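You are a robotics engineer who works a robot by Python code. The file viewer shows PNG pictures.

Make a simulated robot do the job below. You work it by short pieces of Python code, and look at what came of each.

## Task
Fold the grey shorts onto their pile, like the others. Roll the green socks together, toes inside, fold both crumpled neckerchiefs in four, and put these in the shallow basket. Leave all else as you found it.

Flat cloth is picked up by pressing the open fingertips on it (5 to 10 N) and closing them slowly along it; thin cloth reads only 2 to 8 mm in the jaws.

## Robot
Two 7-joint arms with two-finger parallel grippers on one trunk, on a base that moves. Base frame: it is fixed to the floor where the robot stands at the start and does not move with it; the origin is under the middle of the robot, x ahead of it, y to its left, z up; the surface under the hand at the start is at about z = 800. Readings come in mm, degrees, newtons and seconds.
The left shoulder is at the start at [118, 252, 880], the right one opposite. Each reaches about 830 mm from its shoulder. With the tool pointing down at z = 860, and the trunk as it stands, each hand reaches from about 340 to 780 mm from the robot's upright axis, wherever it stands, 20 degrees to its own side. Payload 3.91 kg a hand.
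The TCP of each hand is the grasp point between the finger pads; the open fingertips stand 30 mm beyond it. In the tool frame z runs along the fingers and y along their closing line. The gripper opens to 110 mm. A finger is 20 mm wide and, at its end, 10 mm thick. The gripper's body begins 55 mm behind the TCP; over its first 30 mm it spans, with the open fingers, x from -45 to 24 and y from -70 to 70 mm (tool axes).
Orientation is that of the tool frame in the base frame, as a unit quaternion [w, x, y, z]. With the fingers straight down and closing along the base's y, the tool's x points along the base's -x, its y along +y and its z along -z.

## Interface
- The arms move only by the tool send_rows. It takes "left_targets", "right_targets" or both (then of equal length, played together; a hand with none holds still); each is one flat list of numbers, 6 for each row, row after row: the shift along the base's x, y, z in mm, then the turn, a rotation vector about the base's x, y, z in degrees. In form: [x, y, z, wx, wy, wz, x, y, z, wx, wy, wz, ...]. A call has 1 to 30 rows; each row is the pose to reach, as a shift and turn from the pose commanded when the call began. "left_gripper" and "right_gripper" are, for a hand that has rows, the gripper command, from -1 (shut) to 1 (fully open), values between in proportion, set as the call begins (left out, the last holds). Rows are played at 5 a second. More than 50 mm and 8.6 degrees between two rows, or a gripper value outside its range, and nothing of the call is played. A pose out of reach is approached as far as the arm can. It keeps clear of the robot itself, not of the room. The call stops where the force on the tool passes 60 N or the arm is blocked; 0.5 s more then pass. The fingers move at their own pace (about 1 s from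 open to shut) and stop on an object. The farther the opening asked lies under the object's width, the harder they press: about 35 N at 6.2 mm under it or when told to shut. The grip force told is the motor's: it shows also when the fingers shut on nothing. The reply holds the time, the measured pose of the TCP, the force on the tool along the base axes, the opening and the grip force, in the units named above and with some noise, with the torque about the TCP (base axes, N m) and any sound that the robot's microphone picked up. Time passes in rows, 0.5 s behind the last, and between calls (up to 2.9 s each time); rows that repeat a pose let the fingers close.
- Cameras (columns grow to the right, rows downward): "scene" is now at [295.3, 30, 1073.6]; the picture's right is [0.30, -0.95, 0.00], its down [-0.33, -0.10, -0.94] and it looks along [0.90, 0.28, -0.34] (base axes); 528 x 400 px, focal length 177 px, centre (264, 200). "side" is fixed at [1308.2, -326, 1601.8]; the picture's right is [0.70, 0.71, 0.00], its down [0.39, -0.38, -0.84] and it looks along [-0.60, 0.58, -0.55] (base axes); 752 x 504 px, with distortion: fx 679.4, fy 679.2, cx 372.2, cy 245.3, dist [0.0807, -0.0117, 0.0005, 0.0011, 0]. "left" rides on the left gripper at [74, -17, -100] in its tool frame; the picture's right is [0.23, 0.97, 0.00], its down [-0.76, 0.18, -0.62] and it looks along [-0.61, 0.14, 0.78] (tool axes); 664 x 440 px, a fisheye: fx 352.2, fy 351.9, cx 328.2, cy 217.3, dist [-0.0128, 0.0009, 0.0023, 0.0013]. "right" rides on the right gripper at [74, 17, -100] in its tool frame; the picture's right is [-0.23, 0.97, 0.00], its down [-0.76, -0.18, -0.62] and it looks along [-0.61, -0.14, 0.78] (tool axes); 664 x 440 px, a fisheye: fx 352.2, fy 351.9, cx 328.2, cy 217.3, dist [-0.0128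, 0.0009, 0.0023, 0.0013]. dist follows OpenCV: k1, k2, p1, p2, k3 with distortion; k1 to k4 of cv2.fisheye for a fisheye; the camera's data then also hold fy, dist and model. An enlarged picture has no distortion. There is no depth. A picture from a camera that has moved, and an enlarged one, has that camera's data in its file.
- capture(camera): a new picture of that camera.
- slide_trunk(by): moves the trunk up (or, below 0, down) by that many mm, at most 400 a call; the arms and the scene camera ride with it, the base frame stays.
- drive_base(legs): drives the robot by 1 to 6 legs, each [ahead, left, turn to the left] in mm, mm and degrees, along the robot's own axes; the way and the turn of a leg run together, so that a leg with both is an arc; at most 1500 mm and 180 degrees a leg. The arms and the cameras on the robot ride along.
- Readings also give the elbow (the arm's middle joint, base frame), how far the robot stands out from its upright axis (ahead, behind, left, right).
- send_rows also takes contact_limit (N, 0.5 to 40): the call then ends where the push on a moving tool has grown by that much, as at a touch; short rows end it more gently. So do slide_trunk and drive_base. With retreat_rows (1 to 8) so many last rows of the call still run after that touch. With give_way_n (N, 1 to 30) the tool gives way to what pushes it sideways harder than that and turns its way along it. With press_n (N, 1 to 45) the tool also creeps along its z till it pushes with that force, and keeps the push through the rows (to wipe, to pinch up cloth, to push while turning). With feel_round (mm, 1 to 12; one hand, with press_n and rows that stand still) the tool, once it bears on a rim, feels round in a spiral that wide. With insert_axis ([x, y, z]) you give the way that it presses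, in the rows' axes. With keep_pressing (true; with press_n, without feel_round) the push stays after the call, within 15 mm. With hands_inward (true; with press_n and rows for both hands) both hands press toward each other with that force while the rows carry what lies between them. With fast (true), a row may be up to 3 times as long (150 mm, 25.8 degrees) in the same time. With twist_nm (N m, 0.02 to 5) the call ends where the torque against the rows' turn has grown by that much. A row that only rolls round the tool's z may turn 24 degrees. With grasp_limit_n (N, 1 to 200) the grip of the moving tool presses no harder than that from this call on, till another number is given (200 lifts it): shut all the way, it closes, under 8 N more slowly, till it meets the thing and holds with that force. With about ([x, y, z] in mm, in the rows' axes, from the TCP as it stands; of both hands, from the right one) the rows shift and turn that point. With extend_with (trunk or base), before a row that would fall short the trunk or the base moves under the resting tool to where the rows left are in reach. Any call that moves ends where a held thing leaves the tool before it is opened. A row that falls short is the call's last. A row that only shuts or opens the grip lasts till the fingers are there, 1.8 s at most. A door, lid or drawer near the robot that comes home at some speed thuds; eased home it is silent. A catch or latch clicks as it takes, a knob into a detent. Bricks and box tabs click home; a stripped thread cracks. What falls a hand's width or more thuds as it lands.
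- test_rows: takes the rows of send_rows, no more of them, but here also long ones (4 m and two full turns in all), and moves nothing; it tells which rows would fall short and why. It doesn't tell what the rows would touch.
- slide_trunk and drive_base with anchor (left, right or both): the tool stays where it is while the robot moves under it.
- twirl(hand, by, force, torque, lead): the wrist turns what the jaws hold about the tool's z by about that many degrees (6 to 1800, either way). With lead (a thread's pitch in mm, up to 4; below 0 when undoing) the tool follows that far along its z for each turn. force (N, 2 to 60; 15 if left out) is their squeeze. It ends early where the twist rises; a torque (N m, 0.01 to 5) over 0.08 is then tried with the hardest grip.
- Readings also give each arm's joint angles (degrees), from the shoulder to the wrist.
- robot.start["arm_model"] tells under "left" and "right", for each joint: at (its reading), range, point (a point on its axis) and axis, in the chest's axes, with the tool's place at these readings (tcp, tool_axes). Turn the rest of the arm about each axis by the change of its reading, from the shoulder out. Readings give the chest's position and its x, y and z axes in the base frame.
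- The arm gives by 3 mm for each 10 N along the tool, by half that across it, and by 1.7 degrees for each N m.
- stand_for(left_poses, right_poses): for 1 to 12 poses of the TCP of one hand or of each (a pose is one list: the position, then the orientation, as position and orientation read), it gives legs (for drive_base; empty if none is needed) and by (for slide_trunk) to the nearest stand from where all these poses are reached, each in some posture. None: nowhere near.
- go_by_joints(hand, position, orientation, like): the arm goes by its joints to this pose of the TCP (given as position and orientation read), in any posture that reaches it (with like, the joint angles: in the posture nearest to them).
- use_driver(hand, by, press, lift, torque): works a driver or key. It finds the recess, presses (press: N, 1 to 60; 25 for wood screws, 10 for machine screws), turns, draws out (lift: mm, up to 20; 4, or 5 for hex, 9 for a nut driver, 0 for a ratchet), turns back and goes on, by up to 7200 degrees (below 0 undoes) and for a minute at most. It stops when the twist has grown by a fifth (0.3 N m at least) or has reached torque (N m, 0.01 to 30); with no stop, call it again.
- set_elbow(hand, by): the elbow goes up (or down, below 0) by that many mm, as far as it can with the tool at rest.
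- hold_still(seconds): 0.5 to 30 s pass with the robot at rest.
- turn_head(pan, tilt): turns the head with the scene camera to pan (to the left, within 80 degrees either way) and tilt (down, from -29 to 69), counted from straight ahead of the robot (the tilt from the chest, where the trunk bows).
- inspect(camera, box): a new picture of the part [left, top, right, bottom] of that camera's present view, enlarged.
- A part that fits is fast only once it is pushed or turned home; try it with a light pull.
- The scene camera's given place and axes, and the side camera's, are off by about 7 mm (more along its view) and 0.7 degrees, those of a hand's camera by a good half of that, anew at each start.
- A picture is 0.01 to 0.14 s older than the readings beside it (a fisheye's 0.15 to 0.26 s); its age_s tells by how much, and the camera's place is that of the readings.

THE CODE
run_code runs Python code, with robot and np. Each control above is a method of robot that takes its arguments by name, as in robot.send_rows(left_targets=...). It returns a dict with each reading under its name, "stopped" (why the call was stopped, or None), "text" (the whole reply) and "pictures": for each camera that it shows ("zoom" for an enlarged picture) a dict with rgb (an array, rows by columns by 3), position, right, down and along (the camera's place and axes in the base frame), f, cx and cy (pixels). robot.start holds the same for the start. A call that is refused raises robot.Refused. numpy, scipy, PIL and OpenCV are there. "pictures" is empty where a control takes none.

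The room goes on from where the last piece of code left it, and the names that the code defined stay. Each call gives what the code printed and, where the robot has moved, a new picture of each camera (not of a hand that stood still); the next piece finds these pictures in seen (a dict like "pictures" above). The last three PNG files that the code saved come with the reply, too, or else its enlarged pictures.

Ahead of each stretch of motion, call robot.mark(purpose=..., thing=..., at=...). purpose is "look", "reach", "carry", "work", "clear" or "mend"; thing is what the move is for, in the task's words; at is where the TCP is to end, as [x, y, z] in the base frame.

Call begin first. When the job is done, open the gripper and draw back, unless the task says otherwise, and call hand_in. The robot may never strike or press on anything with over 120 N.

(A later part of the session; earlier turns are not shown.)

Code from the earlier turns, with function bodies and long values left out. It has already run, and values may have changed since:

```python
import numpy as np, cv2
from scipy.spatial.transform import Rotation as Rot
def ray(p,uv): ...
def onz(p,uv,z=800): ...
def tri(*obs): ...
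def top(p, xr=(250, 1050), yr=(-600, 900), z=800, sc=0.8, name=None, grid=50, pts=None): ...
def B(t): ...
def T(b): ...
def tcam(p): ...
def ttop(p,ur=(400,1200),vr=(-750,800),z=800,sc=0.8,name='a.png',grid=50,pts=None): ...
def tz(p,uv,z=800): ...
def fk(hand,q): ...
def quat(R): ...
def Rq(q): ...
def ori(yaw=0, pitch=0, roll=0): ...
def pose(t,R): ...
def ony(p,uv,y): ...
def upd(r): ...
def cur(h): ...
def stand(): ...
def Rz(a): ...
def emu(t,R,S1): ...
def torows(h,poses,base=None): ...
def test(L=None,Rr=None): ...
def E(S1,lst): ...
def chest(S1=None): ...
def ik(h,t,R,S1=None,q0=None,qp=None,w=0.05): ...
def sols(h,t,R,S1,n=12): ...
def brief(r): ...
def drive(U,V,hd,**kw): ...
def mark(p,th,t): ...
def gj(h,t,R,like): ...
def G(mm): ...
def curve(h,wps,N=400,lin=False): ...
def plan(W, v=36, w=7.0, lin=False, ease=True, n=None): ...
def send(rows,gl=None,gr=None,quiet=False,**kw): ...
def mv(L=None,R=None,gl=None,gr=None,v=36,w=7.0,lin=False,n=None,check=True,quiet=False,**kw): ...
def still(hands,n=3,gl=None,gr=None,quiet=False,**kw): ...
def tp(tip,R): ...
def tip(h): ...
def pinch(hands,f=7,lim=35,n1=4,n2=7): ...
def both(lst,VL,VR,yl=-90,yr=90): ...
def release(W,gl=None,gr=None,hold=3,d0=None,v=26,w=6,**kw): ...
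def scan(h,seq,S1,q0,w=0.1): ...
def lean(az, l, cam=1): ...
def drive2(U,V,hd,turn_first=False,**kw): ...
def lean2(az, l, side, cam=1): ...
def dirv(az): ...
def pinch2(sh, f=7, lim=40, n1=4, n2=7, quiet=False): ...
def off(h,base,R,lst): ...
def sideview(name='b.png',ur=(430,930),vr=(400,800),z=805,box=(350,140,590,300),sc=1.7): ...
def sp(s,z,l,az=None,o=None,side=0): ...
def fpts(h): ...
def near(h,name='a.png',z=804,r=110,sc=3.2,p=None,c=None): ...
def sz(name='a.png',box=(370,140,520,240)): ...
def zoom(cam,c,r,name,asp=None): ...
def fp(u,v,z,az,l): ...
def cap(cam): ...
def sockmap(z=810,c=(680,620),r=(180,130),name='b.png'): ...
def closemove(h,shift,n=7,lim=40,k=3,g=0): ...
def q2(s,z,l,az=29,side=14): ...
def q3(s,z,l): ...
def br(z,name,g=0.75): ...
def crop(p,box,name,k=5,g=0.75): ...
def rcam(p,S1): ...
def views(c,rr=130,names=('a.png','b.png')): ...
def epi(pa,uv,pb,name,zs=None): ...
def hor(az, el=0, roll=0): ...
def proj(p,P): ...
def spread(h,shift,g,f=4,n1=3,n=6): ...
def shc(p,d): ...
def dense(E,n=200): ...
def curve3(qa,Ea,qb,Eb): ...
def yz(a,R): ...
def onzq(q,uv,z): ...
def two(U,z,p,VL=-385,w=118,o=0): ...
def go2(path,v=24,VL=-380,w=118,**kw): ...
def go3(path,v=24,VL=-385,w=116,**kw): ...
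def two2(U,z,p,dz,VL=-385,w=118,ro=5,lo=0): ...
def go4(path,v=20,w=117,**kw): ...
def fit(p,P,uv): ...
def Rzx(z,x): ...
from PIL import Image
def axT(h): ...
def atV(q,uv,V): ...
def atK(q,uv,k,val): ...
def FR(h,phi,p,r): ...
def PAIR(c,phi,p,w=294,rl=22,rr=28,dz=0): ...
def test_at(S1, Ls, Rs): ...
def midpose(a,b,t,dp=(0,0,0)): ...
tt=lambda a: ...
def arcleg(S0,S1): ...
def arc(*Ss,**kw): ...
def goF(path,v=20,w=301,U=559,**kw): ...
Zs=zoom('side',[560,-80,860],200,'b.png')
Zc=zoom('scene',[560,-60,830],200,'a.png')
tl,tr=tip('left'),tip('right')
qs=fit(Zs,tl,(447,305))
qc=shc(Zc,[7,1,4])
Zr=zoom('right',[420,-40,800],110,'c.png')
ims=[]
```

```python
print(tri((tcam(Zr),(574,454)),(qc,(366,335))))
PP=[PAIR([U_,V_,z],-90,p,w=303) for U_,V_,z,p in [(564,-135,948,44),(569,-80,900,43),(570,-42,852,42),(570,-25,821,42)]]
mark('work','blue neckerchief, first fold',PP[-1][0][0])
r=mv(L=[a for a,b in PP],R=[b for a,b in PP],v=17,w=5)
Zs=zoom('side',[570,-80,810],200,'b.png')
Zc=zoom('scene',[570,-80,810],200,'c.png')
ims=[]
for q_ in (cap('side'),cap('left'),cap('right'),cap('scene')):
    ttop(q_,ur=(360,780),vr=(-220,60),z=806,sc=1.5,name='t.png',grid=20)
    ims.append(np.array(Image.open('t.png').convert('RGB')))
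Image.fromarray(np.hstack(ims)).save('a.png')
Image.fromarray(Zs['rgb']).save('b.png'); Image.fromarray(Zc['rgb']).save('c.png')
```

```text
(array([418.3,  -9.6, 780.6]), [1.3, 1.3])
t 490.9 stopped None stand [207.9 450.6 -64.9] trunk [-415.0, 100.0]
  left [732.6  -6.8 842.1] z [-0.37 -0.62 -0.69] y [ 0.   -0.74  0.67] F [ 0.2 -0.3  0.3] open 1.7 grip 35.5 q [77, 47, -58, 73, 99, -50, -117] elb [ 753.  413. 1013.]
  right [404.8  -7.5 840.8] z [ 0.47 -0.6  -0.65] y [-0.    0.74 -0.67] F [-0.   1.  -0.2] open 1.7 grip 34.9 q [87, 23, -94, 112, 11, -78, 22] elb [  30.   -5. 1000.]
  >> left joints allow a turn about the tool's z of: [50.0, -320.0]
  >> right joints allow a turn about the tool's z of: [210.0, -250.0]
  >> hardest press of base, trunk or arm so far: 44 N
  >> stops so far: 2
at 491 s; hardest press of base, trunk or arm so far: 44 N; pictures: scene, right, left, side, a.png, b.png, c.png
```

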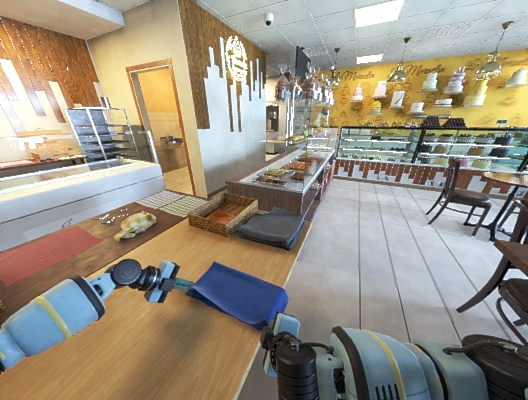

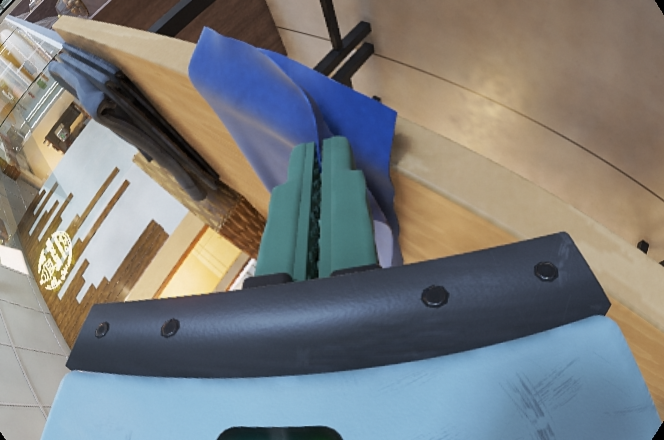

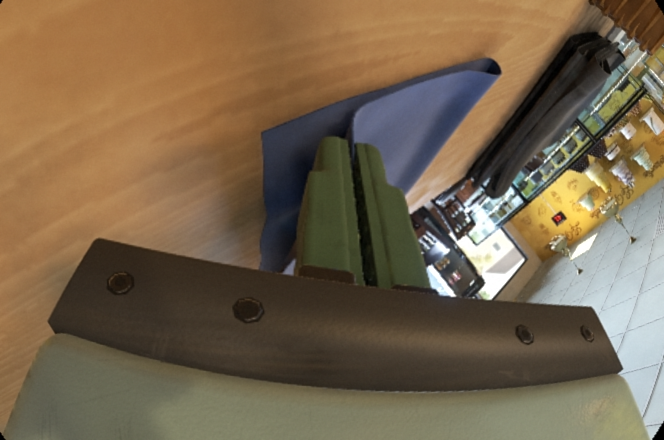

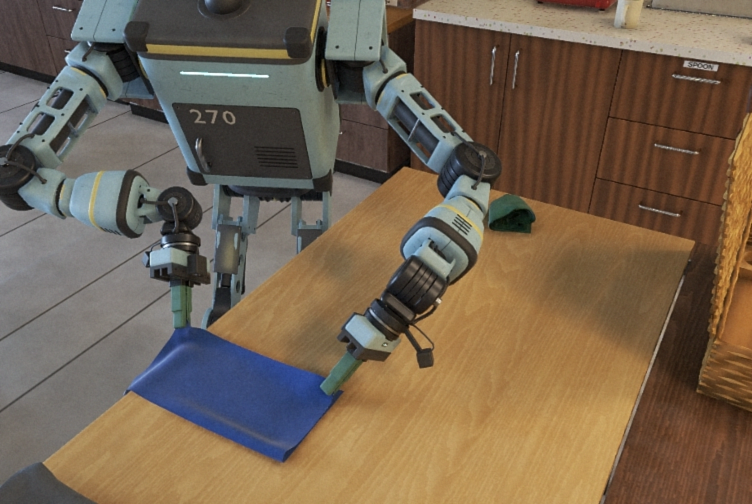

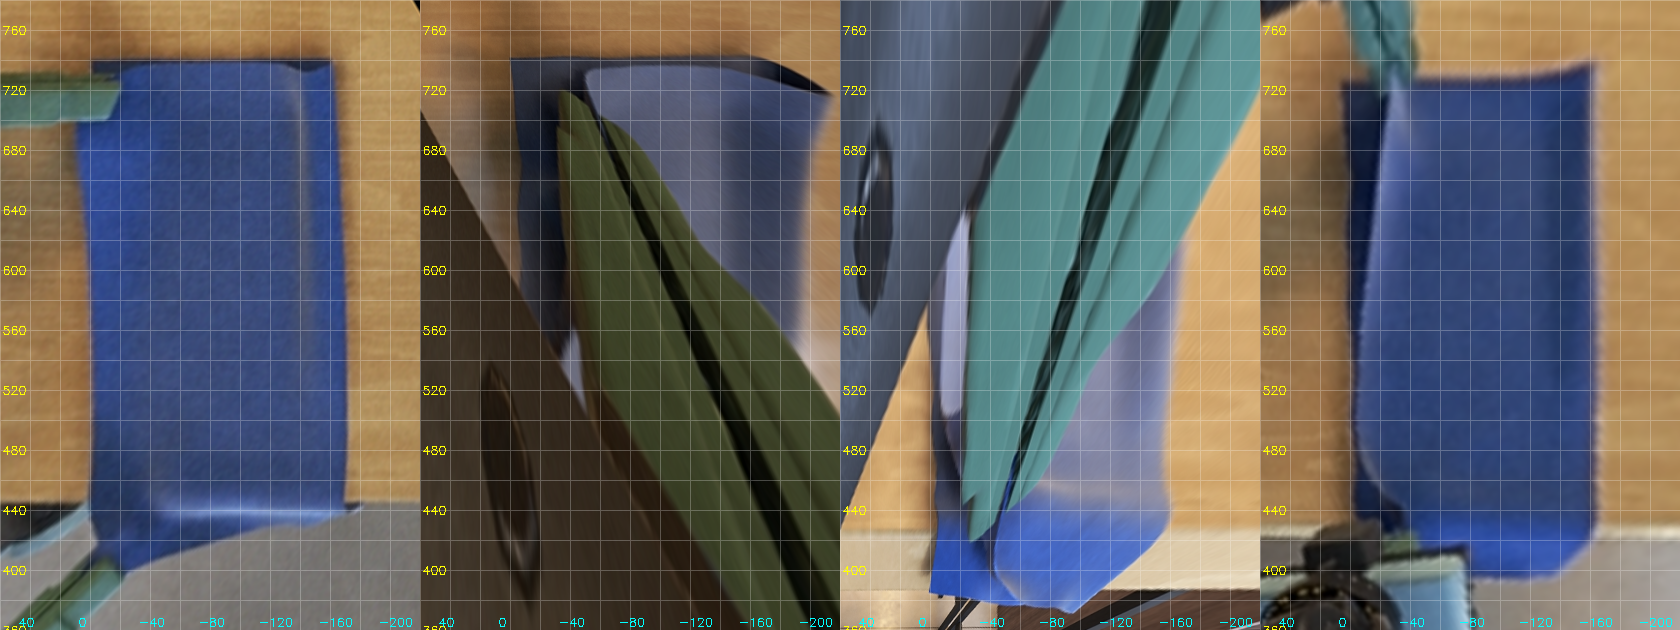

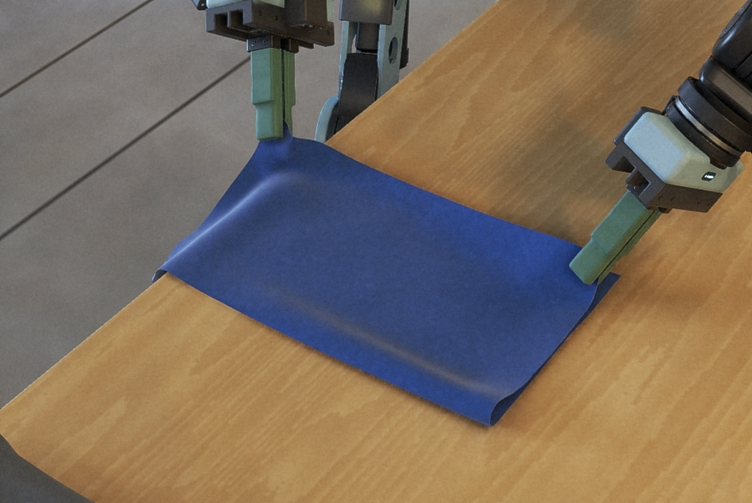

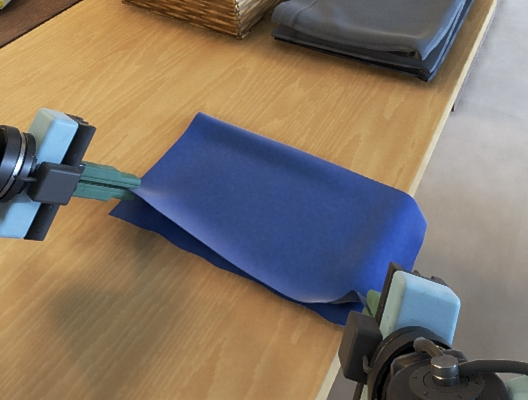

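```python
ps=cap('scene'); q_=tcam(ps)
for uv in [(465,355),(500,385),(466,340),(427,225),(450,232),(490,245)]:
    print(uv,np.round(atK(q_,uv,2,0)))
def ENDP(U,V_,z,p,w=130,rl=0,rr=0,dz=0,phi=0): return PAIR([U,V_,z],phi,p,w=w,rl=rl,rr=rr,dz=dz)
for Us in (-100,-150,-200):
  for el in (20,32):
    PP=[ENDP(340,-82,900,85,rl=4,rr=4),ENDP(370,-82,760,90+el,rl=4,rr=4),ENDP(428,-82,792,90+el,rl=4,rr=4),ENDP(450,-82,900,80,rl=4,rr=4),ENDP(490,-82,1050,50,rl=4,rr=4),ENDP(500,-82,1200,28,rl=4,rr=4)]
    print(Us,el,test_at((Us,-82,0),[a for a,b in PP],[b for a,b in PP]))
```

```text
(465, 355) [-591. -824.    0.]
(500, 385) [-699. -722.    0.]
(466, 340) [-639. -939.    0.]
(427, 225) [ -863. -2610.     0.]
(450, 232) [-1081. -2528.     0.]
(490, 245) [-1393. -2386.     0.]
-100 20 every row is in reach
-100 32 every row is in reach
-150 20 every row is in reach
-150 32 every row is in reach
-200 20 every row is in reach
-200 32 every row is in reach
at 491 s; hardest press of base, trunk or arm so far: 44 N; pictures: scene, side
```

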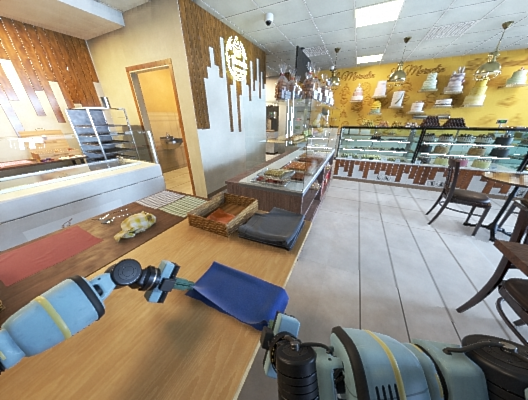

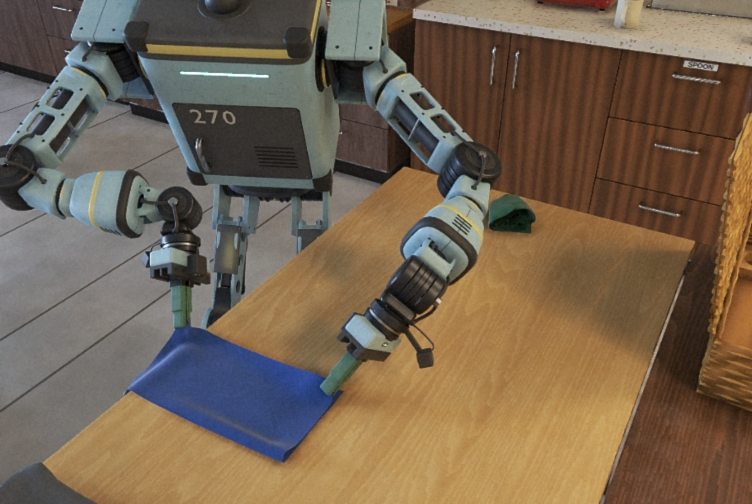

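```python
def atS(S1,pose):
    # the pose that becomes `pose` once the robot stands at S1
    S0=stand(); Rz_=Rot.from_euler('z',S0[2]-S1[2],degrees=True).as_matrix()
    return (Rz_@(pose[0]-[S1[0],S1[1],0])+[S0[0],S0[1],0],Rz_@pose[1])
S1=(-120,-82,0)
Lt,Rt=[atS(S1,a) for a in ENDP(360,-82,975,58,w=170,rl=8,rr=8)]
print(Lt[0],Rt[0])
pl_,RL_=cur('left'); pr_,RR_=cur('right')
mark('clear','blue neckerchief',Lt[0])
r=release({'left':[(pl_+[6,32,6],RL_),(pl_+[8,60,40],RL_),Lt],'right':[(pr_+[-8,32,4],RR_),(pr_+[-14,60,40],RR_),Rt]},gl=16,gr=16,hold=3)
Zs=zoom('side',[570,-80,810],200,'b.png')
Zc=zoom('scene',[500,-80,810],160,'c.png')
```

```text
[481.60212891  76.61156306 990.74286379] [320.093584     0.95543225 990.74286379]
t 495.8 stopped None stand [207.8 450.7 -64.9] trunk [-415.0, 100.0]
  left [481.1  77.1 990.5] z [ 0.22 -0.82 -0.52] y [ 0.23 -0.48  0.85] F [-0.1 -0.1 -0.6] open 15.8 grip 0.0 q [77, 32, -68, 140, 8, -100, -16] elb [701. 348. 977.]
  right [319.9   1.5 991. ] z [ 0.48 -0.7  -0.52] y [-0.23  0.48 -0.85] F [ 0.3  1.5 -0.4] open 15.8 grip 0.0 q [103, 36, -93, 139, 18, -94, 6] elb [ -29.  -35. 1092.]
  >> left joints allow a turn about the tool's z of: [240.0, -160.0]
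  >> right joints allow a turn about the tool's z of: [250.0, -240.0]
  >> hardest press of base, trunk or arm so far: 44 N
  >> stops so far: 2
at 496 s; hardest press of base, trunk or arm so far: 44 N; pictures: scene, right, left, side, b.png, c.png
```

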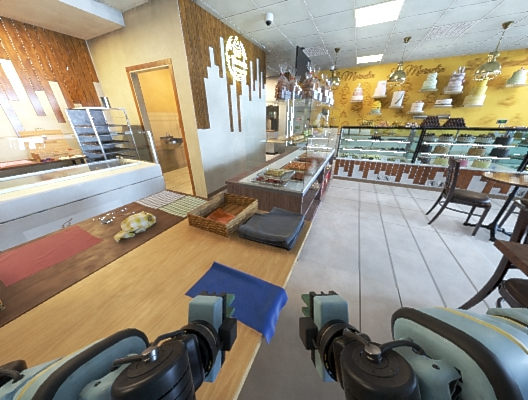

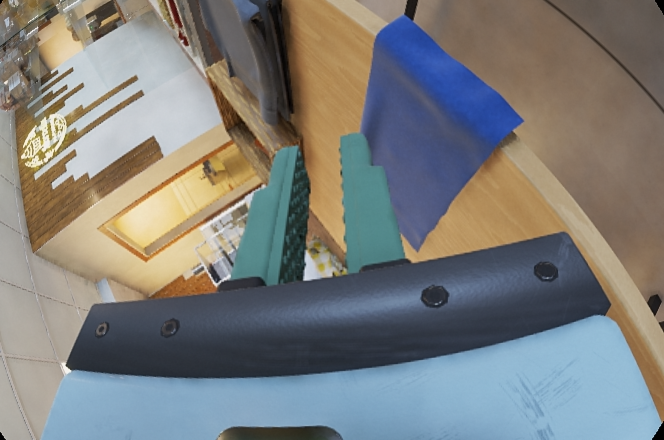

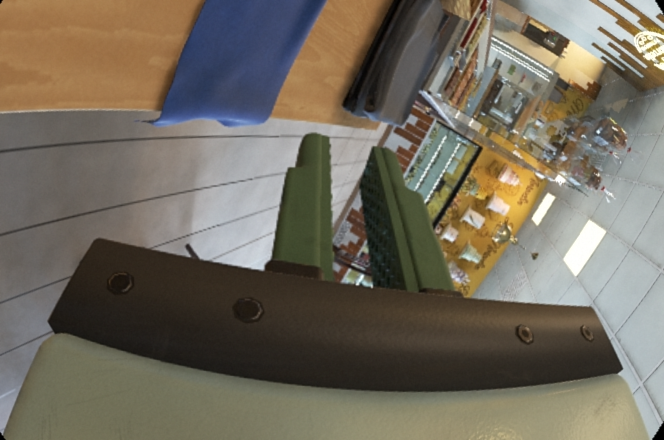

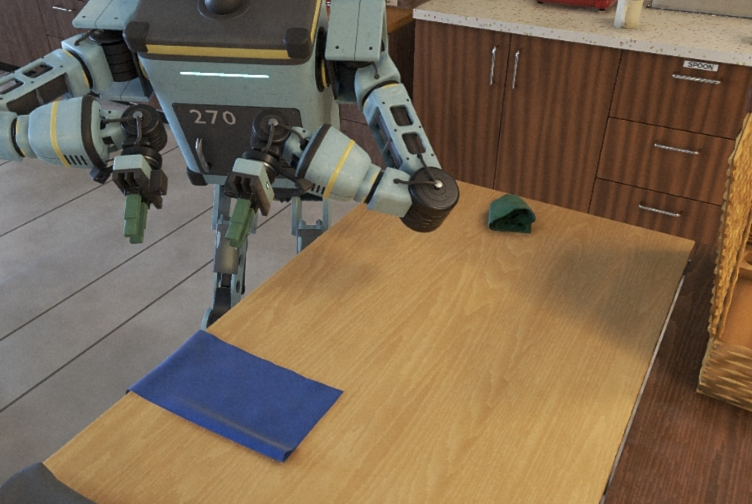

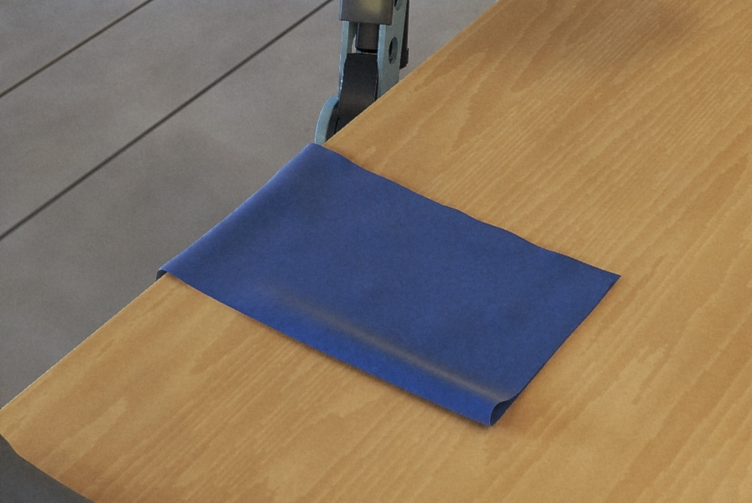

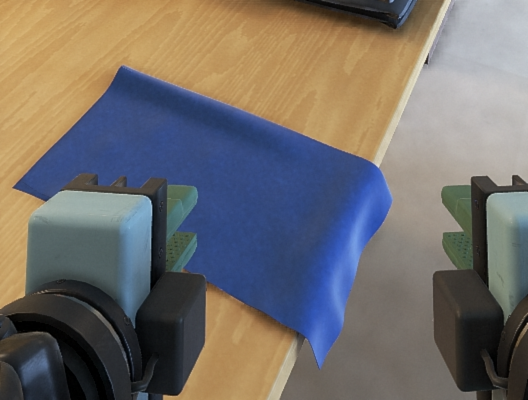

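```python
Zl=zoom('left',[425,-80,790],110,'a.png'); Zr=zoom('right',[425,-80,790],110,'b.png'); Zc=zoom('scene',[425,-80,790],80,'c.png')
br(Zl,'a.png',0.7); br(Zr,'b.png',0.7)
Image.fromarray(Zc['rgb']).resize((Zc['rgb'].shape[1]*2,Zc['rgb'].shape[0]*2),Image.LANCZOS).save('c.png')
print(tcam(Zl)['position'],tcam(Zr)['position'],tcam(Zc)['position'])
```

```text
[ 523.87583855  190.19157653 1022.1       ] [ 205.69704348   41.68196618 1024.3       ] [ 297.28636384  264.88227173 1357.        ]
at 496 s; hardest press of base, trunk or arm so far: 44 N; pictures: a.png, b.png, c.png
```

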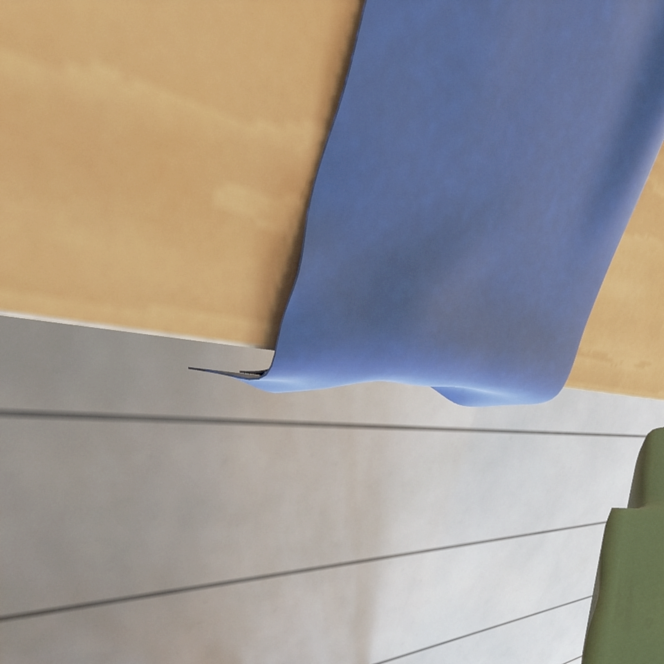

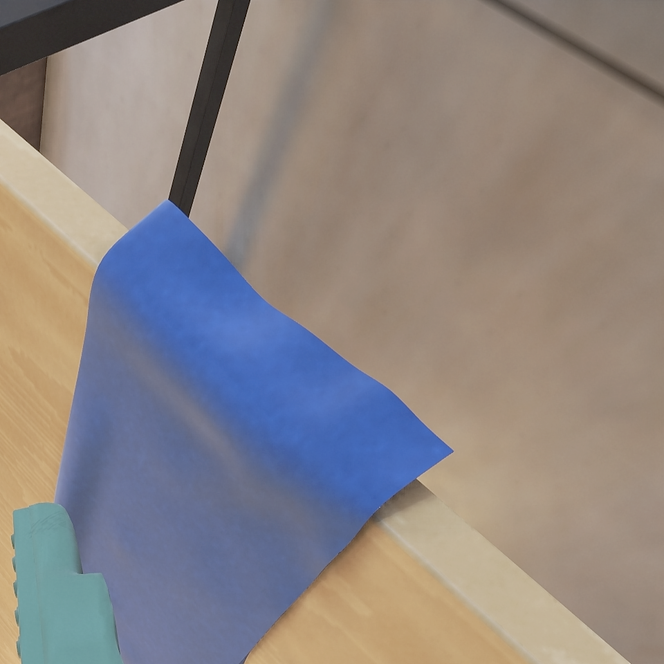

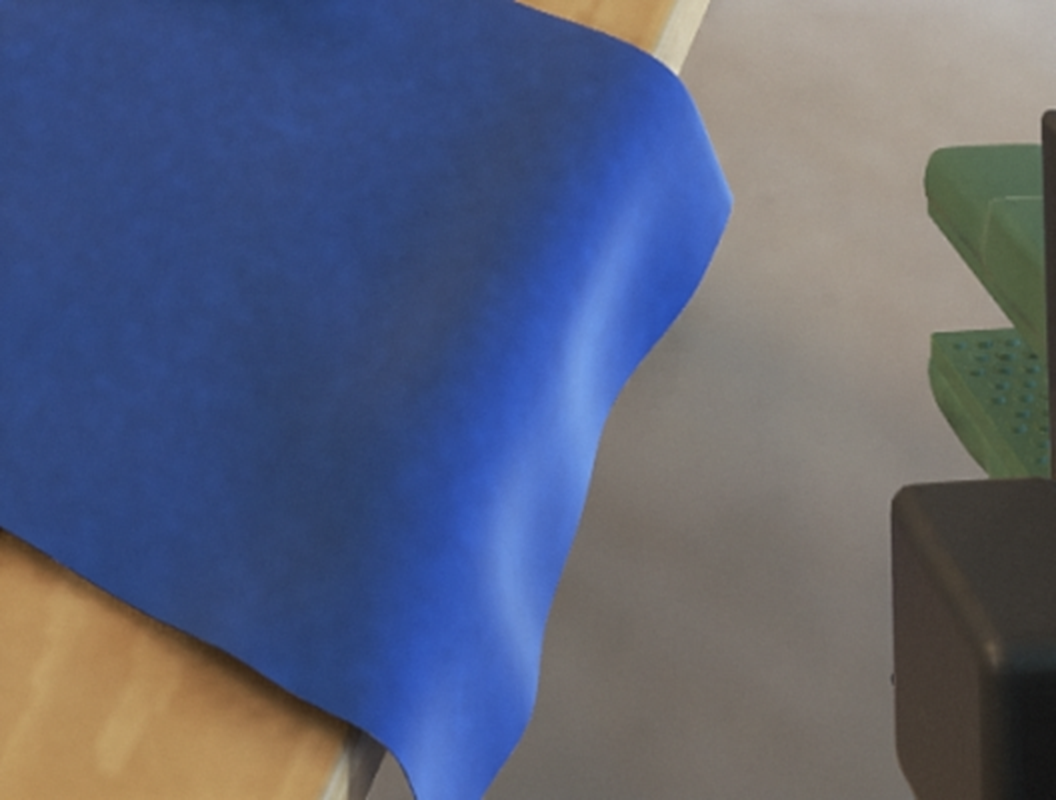

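```python
ql=tcam(Zl); qr=tcam(Zr); qc=shc(Zc,[7,1,4])
print('top corner',tri((ql,(189,368)),(qr,(454,451))))
print('fold corner',tri((qc,(732/2,203/2)),(qr,(168,200))))
print('lower corner',[np.round(atK(ql,(240,372),2,z_)) for z_ in (790,780,770)])
Ea=[(454,451),(420,420),(388,388),(350,362),(305,328),(268,303),(238,270),(200,230),(168,200)]
Eb=np.array([(480,800),(530,725),(541,650),(560,570),(588,490),(610,405),(660,335),(700,280),(732,203)])/2
print(curve3(qr,Ea,qc,Eb))
Ea=[(454,451),(430,470),(405,487),(378,512),(350,540),(320,575)]
Eb=[(189,368),(230,375),(255,379),(268,372),(276,345),(285,305),(300,268),(308,220)]
print(curve3(qr,Ea,ql,Eb))
print('table edge L',[np.round(atK(ql,uv,2,800),1) for uv in [(0,314),(270,350),(570,388)]])
print('table edge R top',[np.round(atK(qr,uv,2,800),1) for uv in [(0,182),(385,520),(530,655)]])
print('table edge R bottom',[np.round(atK(qr,uv,0,436),1) for uv in [(0,122),(420,482),(630,660)]])
```

```text
top corner (array([419.1,  -1. , 768.7]), [1.0, 1.0])
fold corner (array([ 410.5, -159.8,  773.7]), [0.4, 0.4])
lower corner [array([429.,  -3., 790.]), array([424., -12., 780.]), array([420., -20., 770.])]
[[ 408.4    1.8  780.7   11.2]
 [ 414.3  -16.6  772.6    0.2]
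 [ 412.   -33.5  773.6    0.1]
 [ 416.   -52.8  771.     0.2]
 [ 418.   -77.1  770.2    0. ]
 [ 420.   -97.3  770.4    0.3]
 [ 416.9 -116.4  771.     0.1]
 [ 410.8 -138.6  774.9    0.1]
 [ 410.5 -160.2  774.     0.9]]
[[418.7  -0.3 768.2   2. ]
 [422.8  -0.4 778.2   0.1]
 [426.4  -1.3 788.4   0.1]
 [431.4  -0.4 800.8   0. ]
 [447.2  -0.6 804.9   0. ]
 [471.4  -0.  807.1   0. ]]
table edge L [array([440.9,  70. , 800. ]), array([441. ,  -3.3, 800. ]), array([ 442.2, -179.1,  800. ])]
table edge R top [array([ 439.1, -244.9,  800. ]), array([432.8,   3.5, 800. ]), array([433.6,  72.7, 800. ])]
table edge R bottom [array([ 436. , -278.8,  775.2]), array([436. ,  -1.3, 771.3]), array([436. ,  95.7, 769.2])]
at 496 s; hardest press of base, trunk or arm so far: 44 N; pictures: none, as the robot has not moved
```

```python
mark('reach','blue neckerchief, overhanging end',[335,-82,990])
r=arc((-120,-82,0))
def LOW(h,U,V_,z,el,g,rr=3):
    # pose whose lower pad tip is at (U,V,z), tool tilted up by el
    R_=FR(h,0,90+el,rr); up=np.array([-np.sin(np.radians(el)),0,np.cos(np.radians(el))])
    return tp(np.array([U,V_,z])+up*g/2,R_)
VLg,VRg=-22,-145
Ls=[LOW('left',365,VLg+8,840,5,36),LOW('left',392,VLg,748,35,36)]
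Rs=[LOW('right',365,VRg-8,840,5,36),LOW('right',392,VRg,748,35,36)]
print(test(Ls,Rs)); print(tip('left'),tip('right'))
```

```text
[[10.0, -660.0, 65.0]]
t 502.2 stopped None stand [-120.4  -80.7   -0.1] trunk [-415.0, 100.0]
  left [335.2   8.2 990.8] z [ 0.84 -0.14 -0.53] y [0.53 0.01 0.85] F [ 0.1 -0.1 -0.5] open 15.8 grip 0.0 q [77, 32, -67, 140, 8, -100, -16] elb [182. 322. 977.]
  right [ 335.6 -170.3  990.4] z [ 0.84  0.14 -0.53] y [-0.53 -0.   -0.85] F [-1.1  0.7 -0.3] open 15.8 grip 0.0 q [103, 36, -93, 139, 18, -94, 6] elb [ 221. -502. 1091.]
  >> hardest press of base, trunk or arm so far: 44 N
  >> stops so far: 2
  >> cut short: leg 1
every row is in reach
[360.31053021   3.93852274 975.03398788] [ 360.72132804 -166.14628494  974.57211705]
at 502 s; hardest press of base, trunk or arm so far: 44 N; pictures: scene, right, left, side
```

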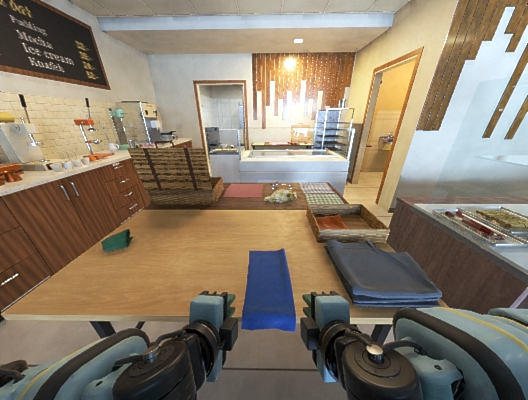

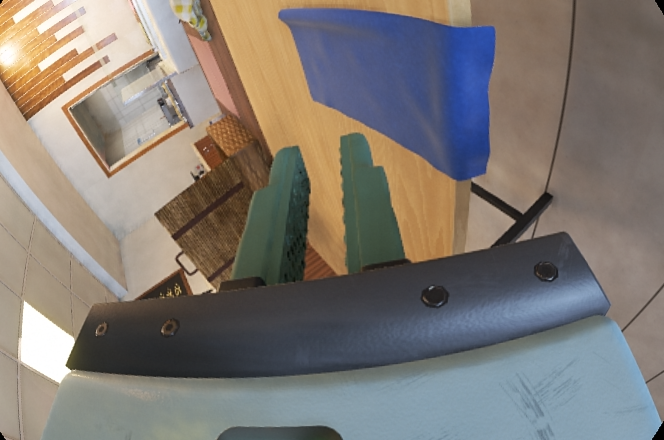

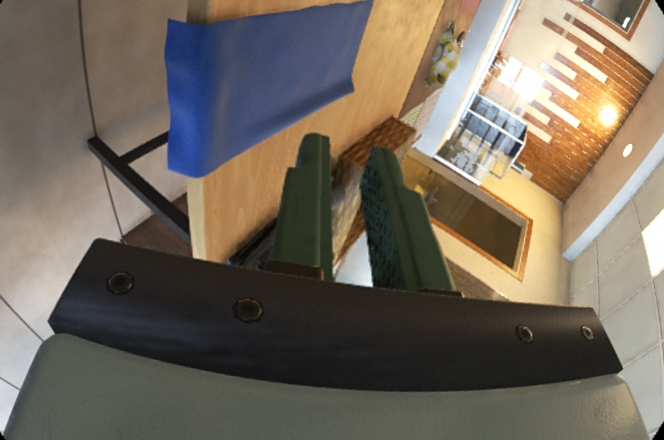

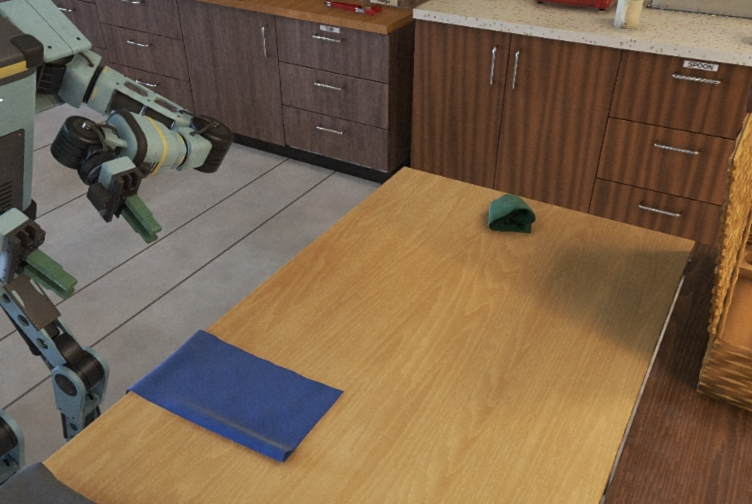

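```python
mark('reach','blue neckerchief, overhanging end',Ls[-1][0])
r=mv(L=Ls,R=Rs,gl=36,gr=36,v=28,w=6.5)
Zl=zoom('left',[415,-15,778],55,'a.png'); Zr=zoom('right',[415,-152,778],55,'b.png'); Zc=zoom('scene',[415,-82,785],110,'c.png')
br(Zl,'a.png',0.65); br(Zr,'b.png',0.65)
Image.fromarray(Zc['rgb']).resize((Zc['rgb'].shape[1]*2,Zc['rgb'].shape[0]*2),Image.LANCZOS).save('c.png')
```

```text
t 505.2 stopped None stand [-120.3  -80.8   -0.1] trunk [-415.0, 100.0]
  left [357.1 -20.6 746.1] z [ 0.82 -0.05  0.57] y [-0.57 -0.    0.82] F [ 1.1 -0.7 -0.7] open 35.6 grip 0.0 q [56, 6, -100, 50, -89, -98, 46] elb [109. 177. 863.]
  right [ 357.7 -146.7  746.2] z [0.82 0.05 0.57] y [ 0.57  0.   -0.82] F [-1.1  0.2 -0.4] open 35.6 grip 0.1 q [61, 6, -112, 51, -77, -104, 47] elb [ 128. -336.  876.]
  >> left joints allow a turn about the tool's z of: [220.0, -120.0]
  >> right joints allow a turn about the tool's z of: [120.0, -220.0]
  >> hardest press of base, trunk or arm so far: 44 N
  >> stops so far: 2
at 505 s; hardest press of base, trunk or arm so far: 44 N; pictures: scene, right, left, side, a.png, b.png, c.png
```

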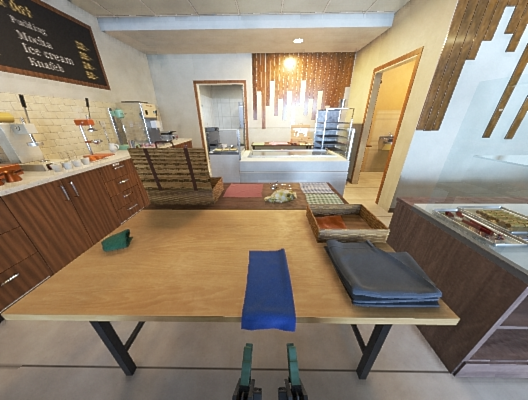

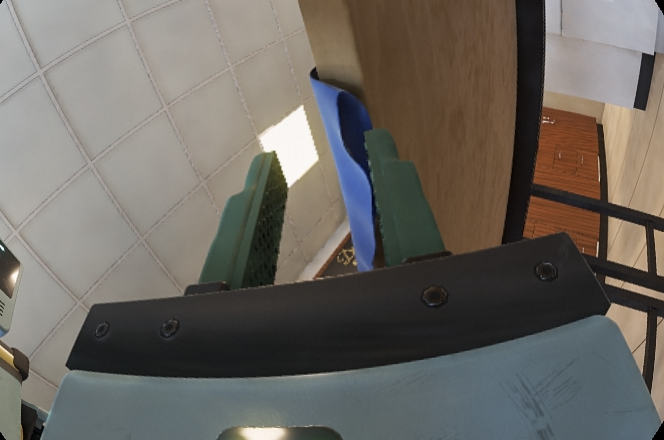

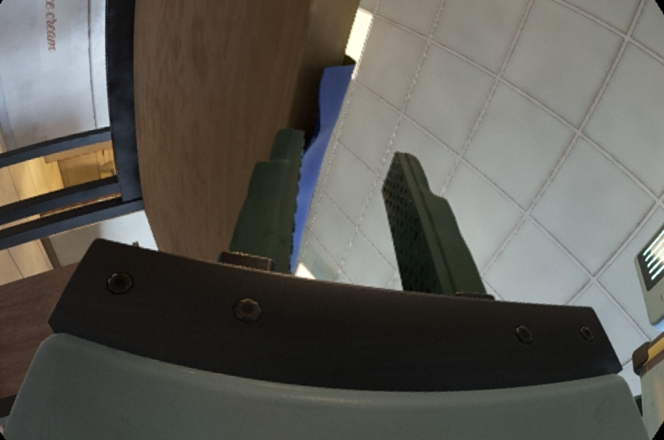

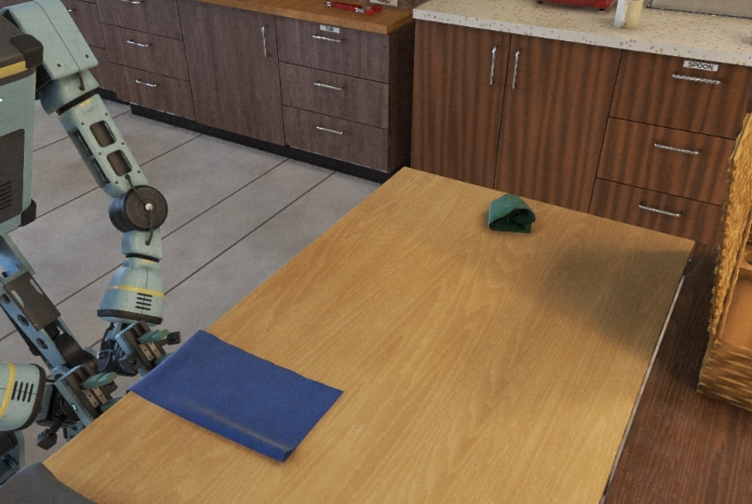

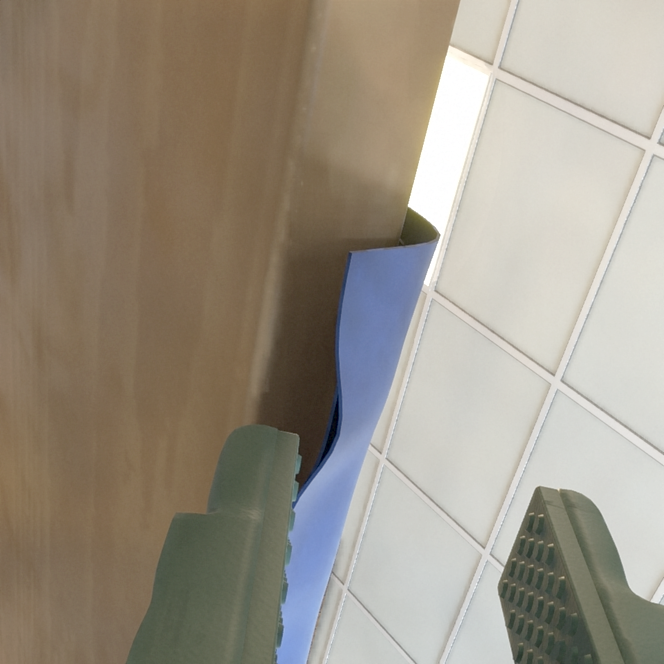

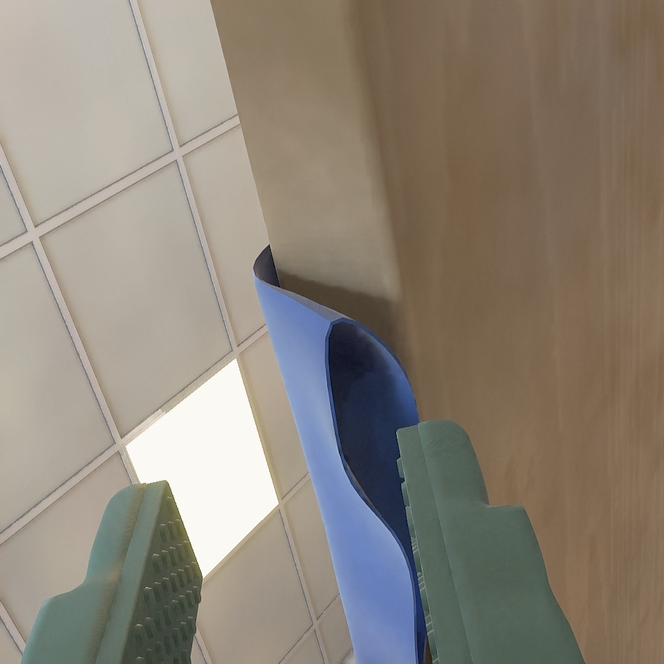

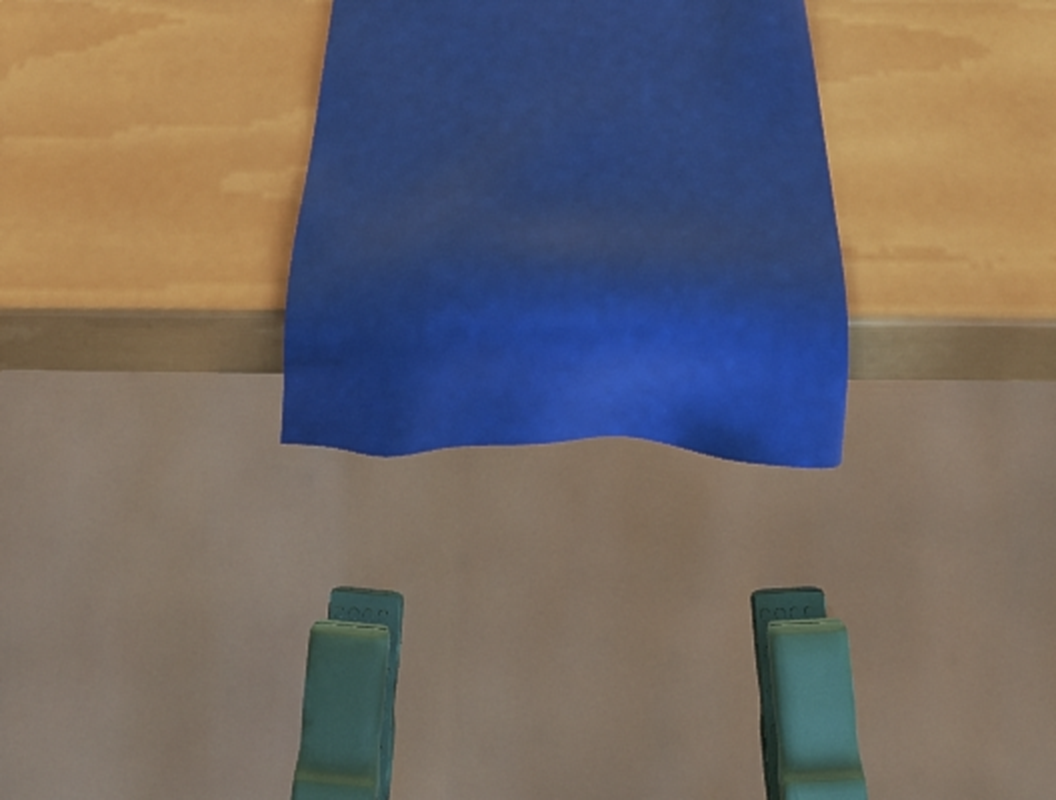

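```python
pl_=cur('left')[0]; AL_=axT('left'); pr_=cur('right')[0]; AR_=axT('right')
ql=fit(Zl,pl_+AL_@[10,0,30],(417.5,460.5)); qr=fit(Zr,pr_+AR_@[10,0,30],(283,455))
lowL=pl_+AL_@[0,-17.8,30]; lowR=pr_+AR_@[0,17.8,30]; upL=pl_+AL_@[0,17.8,30]; upR=pr_+AR_@[0,-17.8,30]
print(lowL,lowR)
qc=fit(Zc,(lowL+lowR)/2,((366+787)/4,(594+592)/4)); print(proj(qc,[lowL,lowR,upL,upR])*2)
def line2(q,uv):
    d=np.ravel(ray(q,uv)); o=np.array(q['position']); return o[[0,2]],d[[0,2]]
def X2(a,b):
    (o1,d1),(o2,d2)=a,b; t=np.linalg.solve(np.c_[d1,-d2],o2-o1); return np.round(o1+t[0]*d1,1)
print('top L',X2(line2(ql,(420,160)),line2(qc,(260/2,312/2))),'bot L',X2(line2(ql,(283,240)),line2(qc,(260/2,373/2))))
print('top R',X2(line2(qr,(262,215)),line2(qc,(870/2,321/2))),'bot R',X2(line2(qr,(390,235)),line2(qc,(870/2,379/2))))
print('top corner',tri((ql,(350,252)),(qc,(282/2,443/2))))
print('fold corner',tri((qr,(335,321)),(qc,(840/2,466/2))))
for uv in [(365,330),(395,360),(412,395),(417,425)]:
    print('R lower layer',uv,[np.round(atK(qr,uv,2,z_)).tolist() for z_ in (762,768,774)])
for uv in [(338,390),(332,420),(320,455),(300,490)]:
    print('L lower layer',uv,[np.round(atK(ql,uv,2,z_)).tolist() for z_ in (768,774,780)])
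Ea=[(350,252),(340,320),(338,380),(341,420),(328,455),(298,497)]
Eb=np.array([(282,443),(330,447),(385,457),(440,448),(520,444),(610,436),(680,445)])/2
print(curve3(ql,Ea,qc,Eb))
Ea=[(331,330),(328,380),(340,455),(365,495),(395,535),(414,580)]
Eb=np.array([(840,466),(790,466),(730,458),(680,445),(610,436),(520,444)])/2
print(curve3(qr,Ea,qc,Eb))
```

```text
shift [ 3.  -2.6 -4.9]
shift [-0.2  1.6 -1. ]
[391.87878696 -22.14423188 748.73776955] [ 392.47913605 -145.14817421  748.7688619 ]
shift [ 5.8 10.9  2.6]
[[363.22754752 592.54972362]
 [789.86559068 593.45047302]
 [353.30862719 618.85151364]
 [806.40822067 619.46714954]]
top L [440.2 798.7] bot L [439.6 769.9]
top R [436.9 801.7] bot R [437.4 772.8]
top corner (array([419.7,   4.6, 770.7]), [1.1, 1.1])
fold corner (array([ 414. , -161.8,  771.7]), [0.7, 0.7])
R lower layer (365, 330) [[409.0, -164.0, 762.0], [417.0, -160.0, 768.0], [426.0, -155.0, 774.0]]
R lower layer (395, 360) [[416.0, -155.0, 762.0], [425.0, -150.0, 768.0], [434.0, -145.0, 774.0]]
R lower layer (412, 395) [[420.0, -146.0, 762.0], [429.0, -141.0, 768.0], [438.0, -135.0, 774.0]]
R lower layer (417, 425) [[420.0, -140.0, 762.0], [429.0, -134.0, 768.0], [438.0, -128.0, 774.0]]
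L lower layer (338, 390) [[411.0, -16.0, 768.0], [419.0, -20.0, 774.0], [426.0, -24.0, 780.0]]
L lower layer (332, 420) [[411.0, -21.0, 768.0], [418.0, -26.0, 774.0], [426.0, -31.0, 780.0]]
L lower layer (320, 455) [[412.0, -30.0, 768.0], [420.0, -35.0, 774.0], [427.0, -40.0, 780.0]]
L lower layer (300, 490) [[416.0, -40.0, 768.0], [424.0, -46.0, 774.0], [432.0, -52.0, 780.0]]
[[419.9   5.7 770.9   2.2]
 [418.6  -5.9 770.9   0.2]
 [416.8 -16.7 772.    0.2]
 [414.9 -24.2 773.4   0.2]
 [415.4 -32.2 772.6   0. ]
 [418.7 -43.8 770.    0. ]]
[[ 413.3 -161.2  772.6    0.2]
 [ 411.9 -152.1  774.7    0.1]
 [ 412.2 -135.7  776.2    0.1]
 [ 415.1 -124.6  774.5    0. ]
 [ 419.1 -112.1  771.9    0.2]
 [ 421.5  -97.9  771.     0.2]]
at 505 s; hardest press of base, trunk or arm so far: 44 N; pictures: none, as the robot has not moved
```

```python
VLg,VRg=-17,-148
Ls=[LOW('left',u,VLg,z,el,48) for u,z,el in [(424,750,35),(436,758,35),(435,768,35),(433,779,34),(433,788,26),(435.5,791,8)]]
Rs=[LOW('right',u,VRg,z,el,48) for u,z,el in [(424,749,35),(439,756,35),(436,767,35),(430.5,779,34),(430.5,788,26),(433,791,8)]]
mark('reach','blue neckerchief, overhanging end',Ls[-1][0])
r=mv(L=Ls,R=Rs,gl=48,gr=48,v=8,w=4)
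Zl=zoom('left',[420,-12,795],45,'a.png'); Zr=zoom('right',[420,-152,795],45,'b.png'); Zc=zoom('scene',[415,-82,795],110,'c.png')
br(Zl,'a.png',0.65); br(Zr,'b.png',0.65)
Image.fromarray(Zc['rgb']).resize((Zc['rgb'].shape[1]*2,Zc['rgb'].shape[0]*2),Image.LANCZOS).save('c.png')
```

```text
t 509.1 stopped None stand [-120.3  -80.8   -0.1] trunk [-415.0, 100.0]
  left [402.7 -15.3 810.3] z [ 0.99 -0.06  0.14] y [-0.14  0.    0.99] F [ 0.3 -0.6 -0.7] open 47.9 grip 0.0 q [63, 22, -92, 91, -63, -78, 20] elb [137. 271. 900.]
  right [ 399.6 -149.7  809.7] z [0.99 0.06 0.14] y [ 0.14 -0.   -0.99] F [-1.1  0.6 -0.3] open 47.9 grip 0.1 q [73, 22, -105, 92, -56, -86, 25] elb [ 170. -428.  929.]
  >> left joints allow a turn about the tool's z of: [220.0, -160.0]
  >> right joints allow a turn about the tool's z of: [160.0, -220.0]
  >> hardest press of base, trunk or arm so far: 44 N
  >> stops so far: 2
at 509 s; hardest press of base, trunk or arm so far: 44 N; pictures: scene, right, left, side, a.png, b.png, c.png
```

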